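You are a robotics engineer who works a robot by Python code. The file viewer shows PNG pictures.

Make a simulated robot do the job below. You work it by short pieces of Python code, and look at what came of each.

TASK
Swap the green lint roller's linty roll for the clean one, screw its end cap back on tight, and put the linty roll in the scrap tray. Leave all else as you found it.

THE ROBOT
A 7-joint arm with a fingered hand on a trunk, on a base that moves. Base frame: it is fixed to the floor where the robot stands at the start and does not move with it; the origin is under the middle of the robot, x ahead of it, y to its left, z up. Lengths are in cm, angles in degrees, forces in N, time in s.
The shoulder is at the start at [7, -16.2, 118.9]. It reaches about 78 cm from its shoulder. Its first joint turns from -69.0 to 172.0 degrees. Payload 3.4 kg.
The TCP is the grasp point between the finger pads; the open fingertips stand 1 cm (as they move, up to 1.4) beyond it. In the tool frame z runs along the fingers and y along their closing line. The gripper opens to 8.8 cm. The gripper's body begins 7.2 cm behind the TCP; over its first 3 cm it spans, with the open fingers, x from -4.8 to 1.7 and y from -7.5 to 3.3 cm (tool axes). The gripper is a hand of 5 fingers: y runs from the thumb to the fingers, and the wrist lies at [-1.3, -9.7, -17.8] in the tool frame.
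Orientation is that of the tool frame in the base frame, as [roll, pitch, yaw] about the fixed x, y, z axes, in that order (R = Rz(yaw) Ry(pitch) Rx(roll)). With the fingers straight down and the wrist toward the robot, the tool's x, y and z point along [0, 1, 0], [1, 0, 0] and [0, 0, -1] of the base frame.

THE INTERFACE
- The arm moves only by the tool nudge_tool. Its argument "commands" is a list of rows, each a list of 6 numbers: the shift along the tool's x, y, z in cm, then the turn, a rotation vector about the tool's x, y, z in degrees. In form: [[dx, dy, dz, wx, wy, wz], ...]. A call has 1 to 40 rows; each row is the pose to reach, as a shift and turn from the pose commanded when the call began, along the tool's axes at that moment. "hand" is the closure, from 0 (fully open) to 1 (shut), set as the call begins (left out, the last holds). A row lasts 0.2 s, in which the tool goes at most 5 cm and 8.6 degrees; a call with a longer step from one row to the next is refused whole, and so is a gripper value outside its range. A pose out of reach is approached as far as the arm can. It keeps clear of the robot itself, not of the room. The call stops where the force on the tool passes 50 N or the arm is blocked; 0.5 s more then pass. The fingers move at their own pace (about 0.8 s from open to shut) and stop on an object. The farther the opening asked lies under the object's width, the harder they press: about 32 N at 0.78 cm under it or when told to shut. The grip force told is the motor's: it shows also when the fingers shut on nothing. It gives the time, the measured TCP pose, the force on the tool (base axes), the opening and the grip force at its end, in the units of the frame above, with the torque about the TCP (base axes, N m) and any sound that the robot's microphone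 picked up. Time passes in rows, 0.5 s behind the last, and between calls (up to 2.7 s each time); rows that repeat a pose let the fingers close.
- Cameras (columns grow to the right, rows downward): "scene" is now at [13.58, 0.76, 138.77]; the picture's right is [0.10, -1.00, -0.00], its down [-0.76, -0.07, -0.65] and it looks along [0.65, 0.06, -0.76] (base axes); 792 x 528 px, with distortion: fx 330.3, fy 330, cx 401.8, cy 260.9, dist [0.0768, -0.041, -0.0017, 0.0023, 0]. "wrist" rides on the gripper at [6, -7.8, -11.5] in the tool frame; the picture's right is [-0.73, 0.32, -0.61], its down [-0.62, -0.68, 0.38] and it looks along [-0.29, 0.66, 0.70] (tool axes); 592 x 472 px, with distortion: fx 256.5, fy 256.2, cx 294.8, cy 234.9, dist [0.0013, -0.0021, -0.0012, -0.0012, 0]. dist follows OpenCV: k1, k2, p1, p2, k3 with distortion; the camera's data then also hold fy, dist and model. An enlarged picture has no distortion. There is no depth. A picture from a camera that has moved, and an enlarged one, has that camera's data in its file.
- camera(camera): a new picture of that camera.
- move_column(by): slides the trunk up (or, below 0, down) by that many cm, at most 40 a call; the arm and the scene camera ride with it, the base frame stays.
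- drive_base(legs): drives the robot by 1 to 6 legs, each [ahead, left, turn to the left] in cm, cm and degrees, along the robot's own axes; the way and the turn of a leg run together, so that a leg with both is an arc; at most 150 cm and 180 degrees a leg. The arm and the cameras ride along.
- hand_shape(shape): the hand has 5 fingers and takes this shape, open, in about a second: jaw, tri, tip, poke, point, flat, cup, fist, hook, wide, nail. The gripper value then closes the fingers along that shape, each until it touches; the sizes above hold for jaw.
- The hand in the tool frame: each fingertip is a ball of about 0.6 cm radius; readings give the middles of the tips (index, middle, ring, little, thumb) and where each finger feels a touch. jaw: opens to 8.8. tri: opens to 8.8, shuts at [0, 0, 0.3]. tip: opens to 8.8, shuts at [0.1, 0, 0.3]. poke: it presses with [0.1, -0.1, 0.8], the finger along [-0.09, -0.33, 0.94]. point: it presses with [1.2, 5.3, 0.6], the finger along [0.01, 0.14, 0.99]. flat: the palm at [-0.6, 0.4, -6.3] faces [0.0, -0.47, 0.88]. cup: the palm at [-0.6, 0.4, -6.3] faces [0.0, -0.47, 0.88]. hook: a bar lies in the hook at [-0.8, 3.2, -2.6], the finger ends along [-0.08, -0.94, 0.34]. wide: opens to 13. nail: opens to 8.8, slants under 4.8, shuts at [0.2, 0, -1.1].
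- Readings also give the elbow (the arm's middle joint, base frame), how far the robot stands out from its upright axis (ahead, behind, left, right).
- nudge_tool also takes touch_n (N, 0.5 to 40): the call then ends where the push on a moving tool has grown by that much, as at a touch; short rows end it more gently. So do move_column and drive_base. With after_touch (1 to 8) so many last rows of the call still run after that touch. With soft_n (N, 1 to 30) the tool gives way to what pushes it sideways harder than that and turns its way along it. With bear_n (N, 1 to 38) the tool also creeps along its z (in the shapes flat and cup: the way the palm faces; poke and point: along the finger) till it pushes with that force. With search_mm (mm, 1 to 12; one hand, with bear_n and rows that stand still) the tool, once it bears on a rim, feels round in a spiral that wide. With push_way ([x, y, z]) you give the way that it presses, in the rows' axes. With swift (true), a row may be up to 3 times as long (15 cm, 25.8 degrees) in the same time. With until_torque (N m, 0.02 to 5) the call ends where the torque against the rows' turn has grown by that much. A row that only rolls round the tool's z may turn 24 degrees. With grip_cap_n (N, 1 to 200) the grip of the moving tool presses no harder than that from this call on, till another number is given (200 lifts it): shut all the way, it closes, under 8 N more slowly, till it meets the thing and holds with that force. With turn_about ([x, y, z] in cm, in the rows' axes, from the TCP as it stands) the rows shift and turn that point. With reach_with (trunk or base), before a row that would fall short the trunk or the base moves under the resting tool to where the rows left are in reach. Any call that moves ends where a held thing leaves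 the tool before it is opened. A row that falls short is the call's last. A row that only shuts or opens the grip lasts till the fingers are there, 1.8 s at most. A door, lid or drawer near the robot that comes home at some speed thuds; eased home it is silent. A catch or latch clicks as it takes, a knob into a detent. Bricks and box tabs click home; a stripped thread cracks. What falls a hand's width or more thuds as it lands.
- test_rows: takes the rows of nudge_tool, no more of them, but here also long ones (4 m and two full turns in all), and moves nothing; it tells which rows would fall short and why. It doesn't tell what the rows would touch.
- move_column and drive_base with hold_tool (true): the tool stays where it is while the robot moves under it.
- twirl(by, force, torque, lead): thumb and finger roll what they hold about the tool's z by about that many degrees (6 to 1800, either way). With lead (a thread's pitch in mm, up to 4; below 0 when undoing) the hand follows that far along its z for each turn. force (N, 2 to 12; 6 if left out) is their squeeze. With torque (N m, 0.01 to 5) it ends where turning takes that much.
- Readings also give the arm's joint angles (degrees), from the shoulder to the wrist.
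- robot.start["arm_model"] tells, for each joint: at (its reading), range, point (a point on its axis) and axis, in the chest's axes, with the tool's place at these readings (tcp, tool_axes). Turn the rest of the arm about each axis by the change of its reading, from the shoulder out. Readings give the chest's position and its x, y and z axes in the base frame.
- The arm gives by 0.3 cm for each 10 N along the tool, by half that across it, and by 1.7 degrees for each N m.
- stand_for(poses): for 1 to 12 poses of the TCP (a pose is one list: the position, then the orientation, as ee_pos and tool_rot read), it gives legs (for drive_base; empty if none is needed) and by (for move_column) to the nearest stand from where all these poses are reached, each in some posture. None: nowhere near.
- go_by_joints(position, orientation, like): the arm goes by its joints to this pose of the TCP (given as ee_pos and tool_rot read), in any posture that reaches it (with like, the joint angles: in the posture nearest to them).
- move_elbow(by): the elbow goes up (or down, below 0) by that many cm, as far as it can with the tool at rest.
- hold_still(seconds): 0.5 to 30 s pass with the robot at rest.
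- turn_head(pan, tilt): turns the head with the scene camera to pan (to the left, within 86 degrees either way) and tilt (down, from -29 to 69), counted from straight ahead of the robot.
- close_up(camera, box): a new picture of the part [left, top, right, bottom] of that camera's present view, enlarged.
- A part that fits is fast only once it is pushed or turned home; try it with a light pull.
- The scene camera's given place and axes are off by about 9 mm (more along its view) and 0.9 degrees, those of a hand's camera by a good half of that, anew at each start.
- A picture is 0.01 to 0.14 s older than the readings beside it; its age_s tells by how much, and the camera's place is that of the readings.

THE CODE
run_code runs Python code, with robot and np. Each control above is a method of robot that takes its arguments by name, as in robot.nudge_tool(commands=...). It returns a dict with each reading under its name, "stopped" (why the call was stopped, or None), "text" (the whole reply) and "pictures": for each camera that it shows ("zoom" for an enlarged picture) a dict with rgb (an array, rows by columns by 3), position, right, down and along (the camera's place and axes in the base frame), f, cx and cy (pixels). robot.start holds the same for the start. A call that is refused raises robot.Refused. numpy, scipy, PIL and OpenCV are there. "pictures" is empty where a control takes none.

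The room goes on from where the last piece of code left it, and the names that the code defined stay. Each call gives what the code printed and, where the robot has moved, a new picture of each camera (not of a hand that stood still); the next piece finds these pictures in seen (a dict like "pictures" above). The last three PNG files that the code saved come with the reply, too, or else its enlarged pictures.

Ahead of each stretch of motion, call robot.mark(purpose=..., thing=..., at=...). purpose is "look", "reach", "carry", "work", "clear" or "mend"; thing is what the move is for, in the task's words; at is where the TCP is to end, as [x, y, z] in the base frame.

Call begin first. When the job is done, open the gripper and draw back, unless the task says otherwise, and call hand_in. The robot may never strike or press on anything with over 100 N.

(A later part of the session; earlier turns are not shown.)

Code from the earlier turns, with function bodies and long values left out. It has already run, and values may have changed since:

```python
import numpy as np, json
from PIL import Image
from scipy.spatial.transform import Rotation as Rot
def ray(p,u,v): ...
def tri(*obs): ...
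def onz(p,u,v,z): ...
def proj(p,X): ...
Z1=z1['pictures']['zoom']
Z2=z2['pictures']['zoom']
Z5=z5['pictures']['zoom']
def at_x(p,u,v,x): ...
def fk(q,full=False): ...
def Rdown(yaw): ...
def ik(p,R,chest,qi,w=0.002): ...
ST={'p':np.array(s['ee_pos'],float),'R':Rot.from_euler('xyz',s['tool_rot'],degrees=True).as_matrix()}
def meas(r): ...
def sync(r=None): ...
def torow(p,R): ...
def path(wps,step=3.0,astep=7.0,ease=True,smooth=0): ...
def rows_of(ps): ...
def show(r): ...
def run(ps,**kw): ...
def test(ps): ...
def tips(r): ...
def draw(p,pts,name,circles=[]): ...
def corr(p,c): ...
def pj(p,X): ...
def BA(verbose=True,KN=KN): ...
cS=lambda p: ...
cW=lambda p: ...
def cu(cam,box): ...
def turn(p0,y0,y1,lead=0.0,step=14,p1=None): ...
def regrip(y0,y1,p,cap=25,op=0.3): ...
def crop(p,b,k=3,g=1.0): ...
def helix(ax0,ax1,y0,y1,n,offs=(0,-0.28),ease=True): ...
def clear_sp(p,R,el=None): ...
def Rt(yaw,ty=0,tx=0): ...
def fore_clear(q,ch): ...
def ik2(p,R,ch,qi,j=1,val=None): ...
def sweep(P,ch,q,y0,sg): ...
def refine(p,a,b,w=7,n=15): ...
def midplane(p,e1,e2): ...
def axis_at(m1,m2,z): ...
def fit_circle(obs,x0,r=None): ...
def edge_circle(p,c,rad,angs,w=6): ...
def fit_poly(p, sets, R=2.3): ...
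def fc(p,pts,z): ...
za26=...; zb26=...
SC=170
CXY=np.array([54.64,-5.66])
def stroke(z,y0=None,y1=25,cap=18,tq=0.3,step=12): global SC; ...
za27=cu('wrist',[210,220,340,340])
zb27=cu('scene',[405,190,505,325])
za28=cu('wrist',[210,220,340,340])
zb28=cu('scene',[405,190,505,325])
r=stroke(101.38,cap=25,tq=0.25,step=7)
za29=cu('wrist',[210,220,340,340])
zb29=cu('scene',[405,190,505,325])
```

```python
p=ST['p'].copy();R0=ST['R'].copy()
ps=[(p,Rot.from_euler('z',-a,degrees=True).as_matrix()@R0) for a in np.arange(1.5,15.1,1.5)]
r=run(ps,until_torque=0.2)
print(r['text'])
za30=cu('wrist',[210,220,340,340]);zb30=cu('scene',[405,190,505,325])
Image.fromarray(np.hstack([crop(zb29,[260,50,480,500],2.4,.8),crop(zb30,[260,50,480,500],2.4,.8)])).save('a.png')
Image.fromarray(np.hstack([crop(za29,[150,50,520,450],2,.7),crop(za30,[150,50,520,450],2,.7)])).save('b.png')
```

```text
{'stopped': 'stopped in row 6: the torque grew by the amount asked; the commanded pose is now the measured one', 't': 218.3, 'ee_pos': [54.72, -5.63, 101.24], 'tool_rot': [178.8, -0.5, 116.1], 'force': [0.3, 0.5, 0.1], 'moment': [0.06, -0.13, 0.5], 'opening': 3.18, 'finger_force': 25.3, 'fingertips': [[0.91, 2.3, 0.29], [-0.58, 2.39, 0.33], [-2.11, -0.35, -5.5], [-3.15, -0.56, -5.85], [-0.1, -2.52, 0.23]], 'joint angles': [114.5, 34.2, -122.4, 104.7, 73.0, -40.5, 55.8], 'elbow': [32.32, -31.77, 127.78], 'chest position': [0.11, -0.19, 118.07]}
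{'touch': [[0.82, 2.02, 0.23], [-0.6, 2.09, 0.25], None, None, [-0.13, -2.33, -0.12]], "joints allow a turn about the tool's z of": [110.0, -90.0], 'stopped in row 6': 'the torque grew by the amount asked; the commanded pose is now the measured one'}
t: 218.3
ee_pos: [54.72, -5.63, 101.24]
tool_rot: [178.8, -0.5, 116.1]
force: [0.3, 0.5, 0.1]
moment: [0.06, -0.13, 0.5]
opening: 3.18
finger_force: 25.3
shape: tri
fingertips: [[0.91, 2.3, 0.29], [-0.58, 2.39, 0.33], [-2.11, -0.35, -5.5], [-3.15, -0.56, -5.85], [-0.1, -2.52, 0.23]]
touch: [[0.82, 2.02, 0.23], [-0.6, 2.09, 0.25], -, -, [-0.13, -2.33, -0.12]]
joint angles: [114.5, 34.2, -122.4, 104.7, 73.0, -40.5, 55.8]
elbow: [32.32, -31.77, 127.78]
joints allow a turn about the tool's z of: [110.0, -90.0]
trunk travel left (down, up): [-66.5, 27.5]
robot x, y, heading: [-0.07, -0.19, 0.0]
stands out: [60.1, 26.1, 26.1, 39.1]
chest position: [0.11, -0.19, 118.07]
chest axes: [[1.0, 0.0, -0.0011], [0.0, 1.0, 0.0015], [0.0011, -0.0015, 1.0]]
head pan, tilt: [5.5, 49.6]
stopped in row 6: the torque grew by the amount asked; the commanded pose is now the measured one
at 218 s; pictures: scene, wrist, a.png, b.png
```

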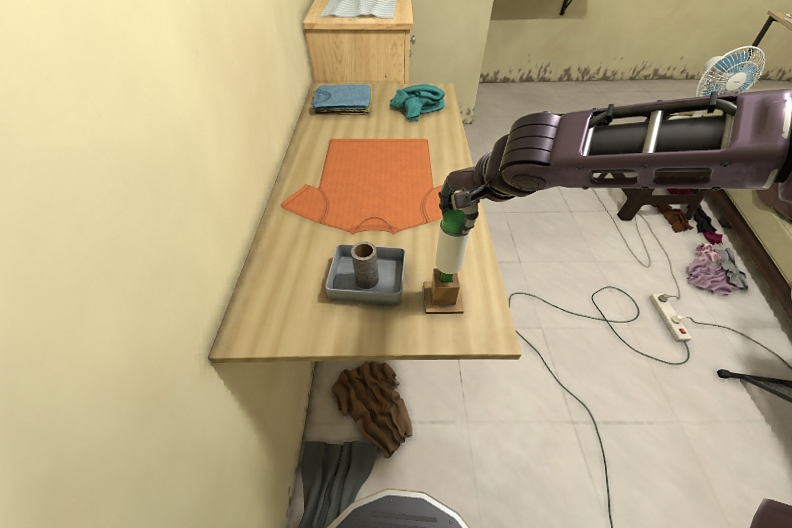

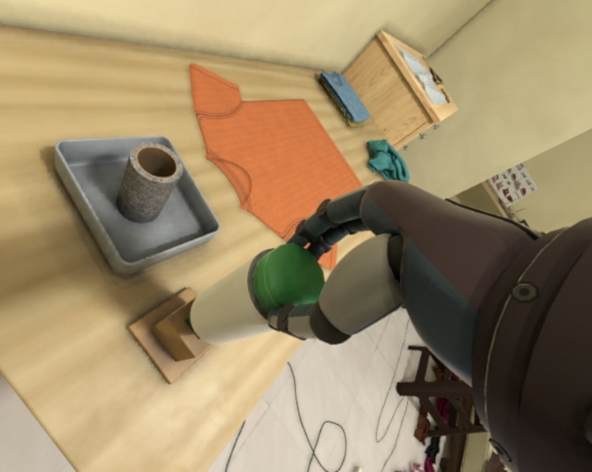

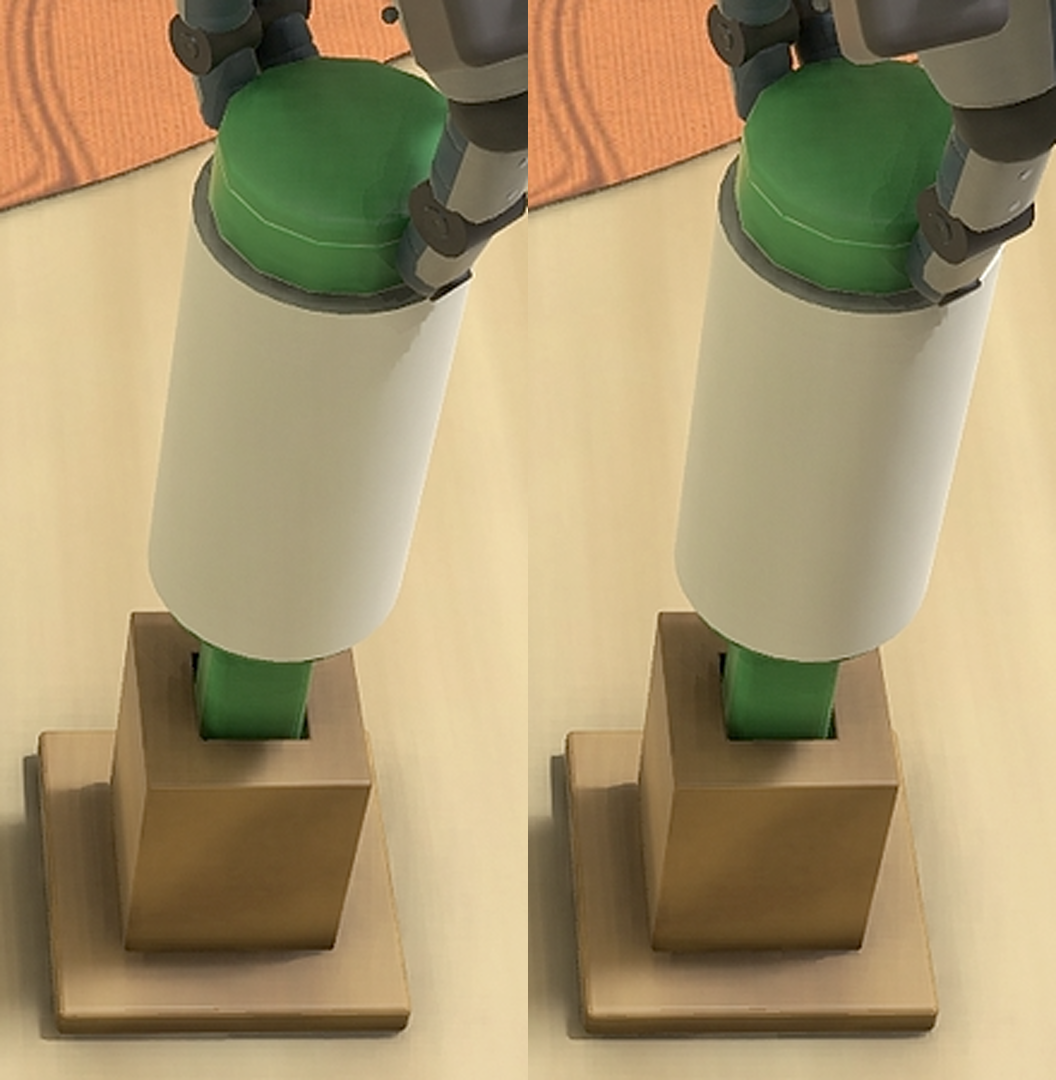

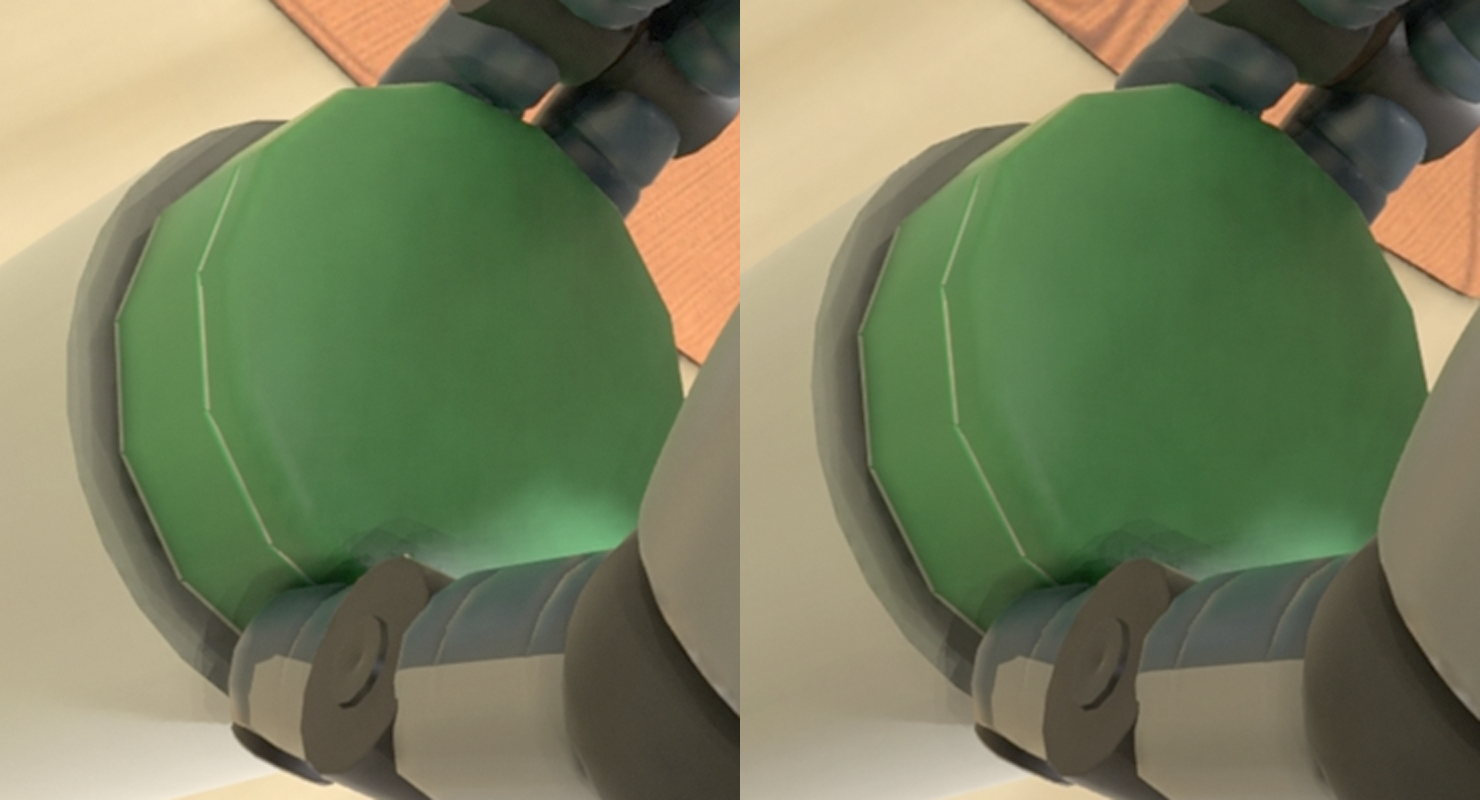

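```python
p=ST['p'].copy();R=ST['R']
E=np.array([44.0,-16.0,112.0])
robot.mark(purpose='clear',thing='end cap',at=list(E))
pre=[(p,R)]+[(p+[0,0,d],R) for d in (0.8,2.4,4.6)]
sp=ST['p'];ST['p']=pre[-1][0]
rest=path([(np.array([52.5,-8,109.5]),Rdown(116)),(E,Rdown(116))],step=3,smooth=1)
ST['p']=sp
ps=pre+rest
t=robot.test_rows(commands=rows_of(ps))['text'];print(t)
if t.startswith('every'):
    r=run(ps,hand=0.0,grip_cap_n=200)
    zf1=cu('scene',[310,195,520,345]);zf2=cu('scene',[420,203,490,291]);zf3=cu('wrist',[120,130,330,330])
```

```text
every row is in reach
fingertips at the last pose, as now bent (base frame): [[45.6, -14.1, 111.7], [46.4, -15.4, 111.7], [44.5, -17.9, 117.5], [44.8, -18.9, 117.9], [41.7, -17.1, 111.8]]
{'stopped': None, 't': 222.7, 'ee_pos': [43.93, -15.97, 111.84], 'tool_rot': [-179.7, -0.1, 115.3], 'force': [-0.2, 0.5, -0.8], 'moment': [0.02, 0.06, 0.04], 'opening': 8.6, 'finger_force': 0.0, 'fingertips': [[0.71, 4.91, 0.24], [-0.67, 5.01, 0.34], [-2.14, -0.57, -4.7], [-3.06, -0.6, -5.25], [0.01, -4.99, 0.07]], 'joint angles': [137.3, 60.6, -120.4, 125.7, 91.6, -57.9, 40.2], 'elbow': [19.93, -42.11, 129.73], 'chest position': [-0.06, -0.25, 117.9]}
{"joints allow a turn about the tool's z of": [100.0, -90.0]}
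at 223 s; pictures: scene, wrist, 241_zoom.png, 242_zoom.png, 243_zoom.png
```

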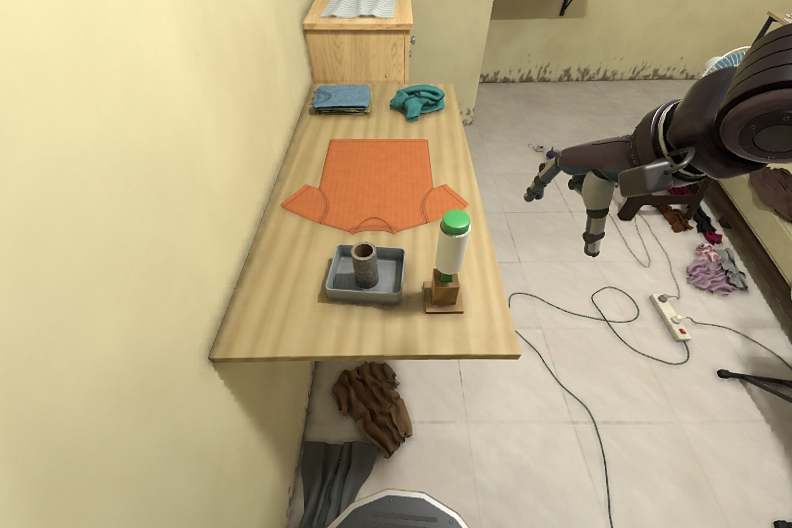

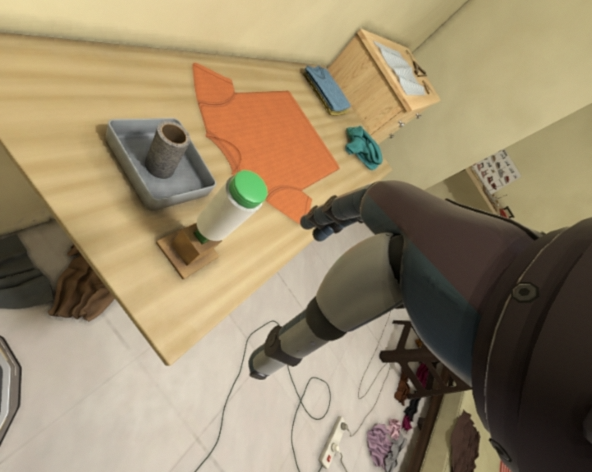

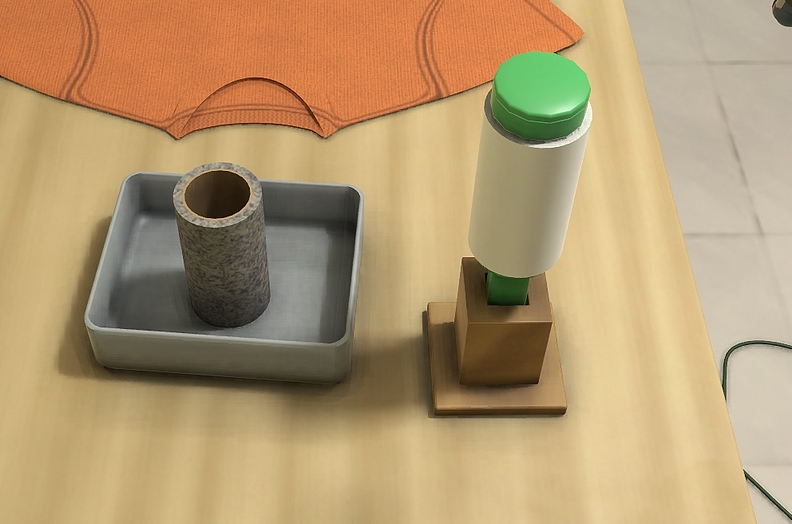

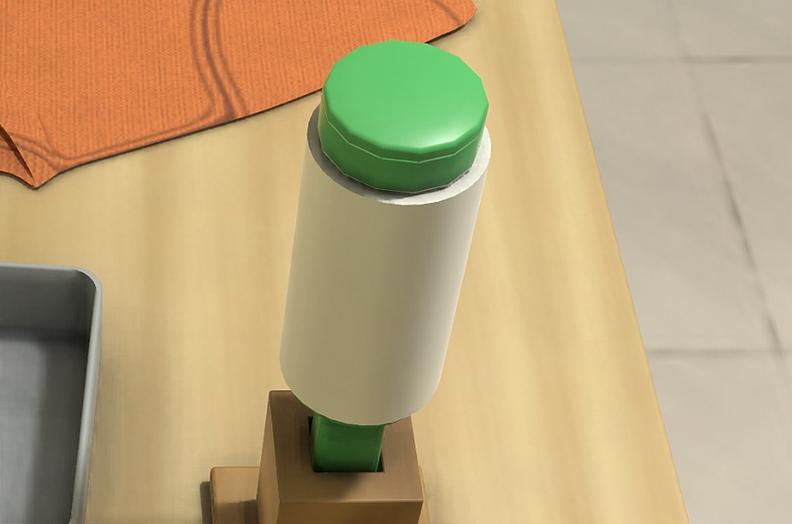

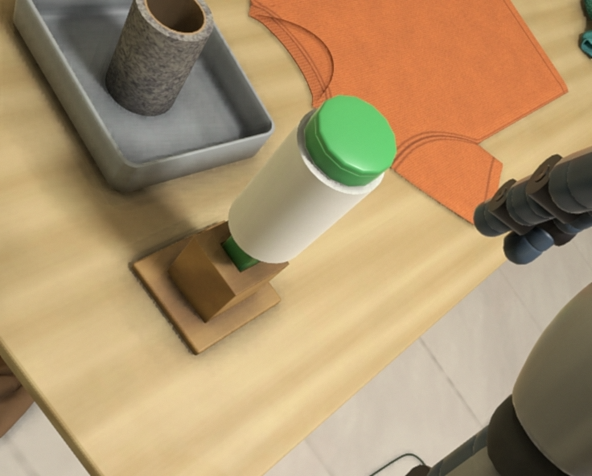

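```python
print('cap top now',at_x(cS(zf2),405,96,54.75),'at start',at_x(cS(Z5),406,108,54.75))
print('roll bottom now',at_x(cS(zf2),362,425,52.15),'at start',at_x(cS(Z5),360,432,52.15))
print('stand corners now',onz(cS(zf1),434,408,78.8),onz(cS(zf1),566,407,78.8),'at start',onz(cS(Z1),260,480,78.8),onz(cS(Z1),411,479,78.8))
print('tray corner now',onz(cS(zf1),85,321,82.4),'at start',onz(cS(Z2),108,330,82.4))
```

```text
cap top now [ 54.75  -5.72 101.4 ] at start [ 54.75  -5.72 101.43]
roll bottom now [52.15 -5.81 89.83] at start [52.15 -5.73 89.77]
stand corners now [50.47 -2.12 78.8 ] [ 51.2  -10.03  78.8 ] at start [50.45 -2.11 78.8 ] [ 51.17 -10.05  78.8 ]
tray corner now [52.56 18.98 82.4 ] at start [52.55 18.92 82.4 ]
at 223 s; pictures: none, as the robot has not moved
```

Request:
hand_in()

```text
Handed in.
```

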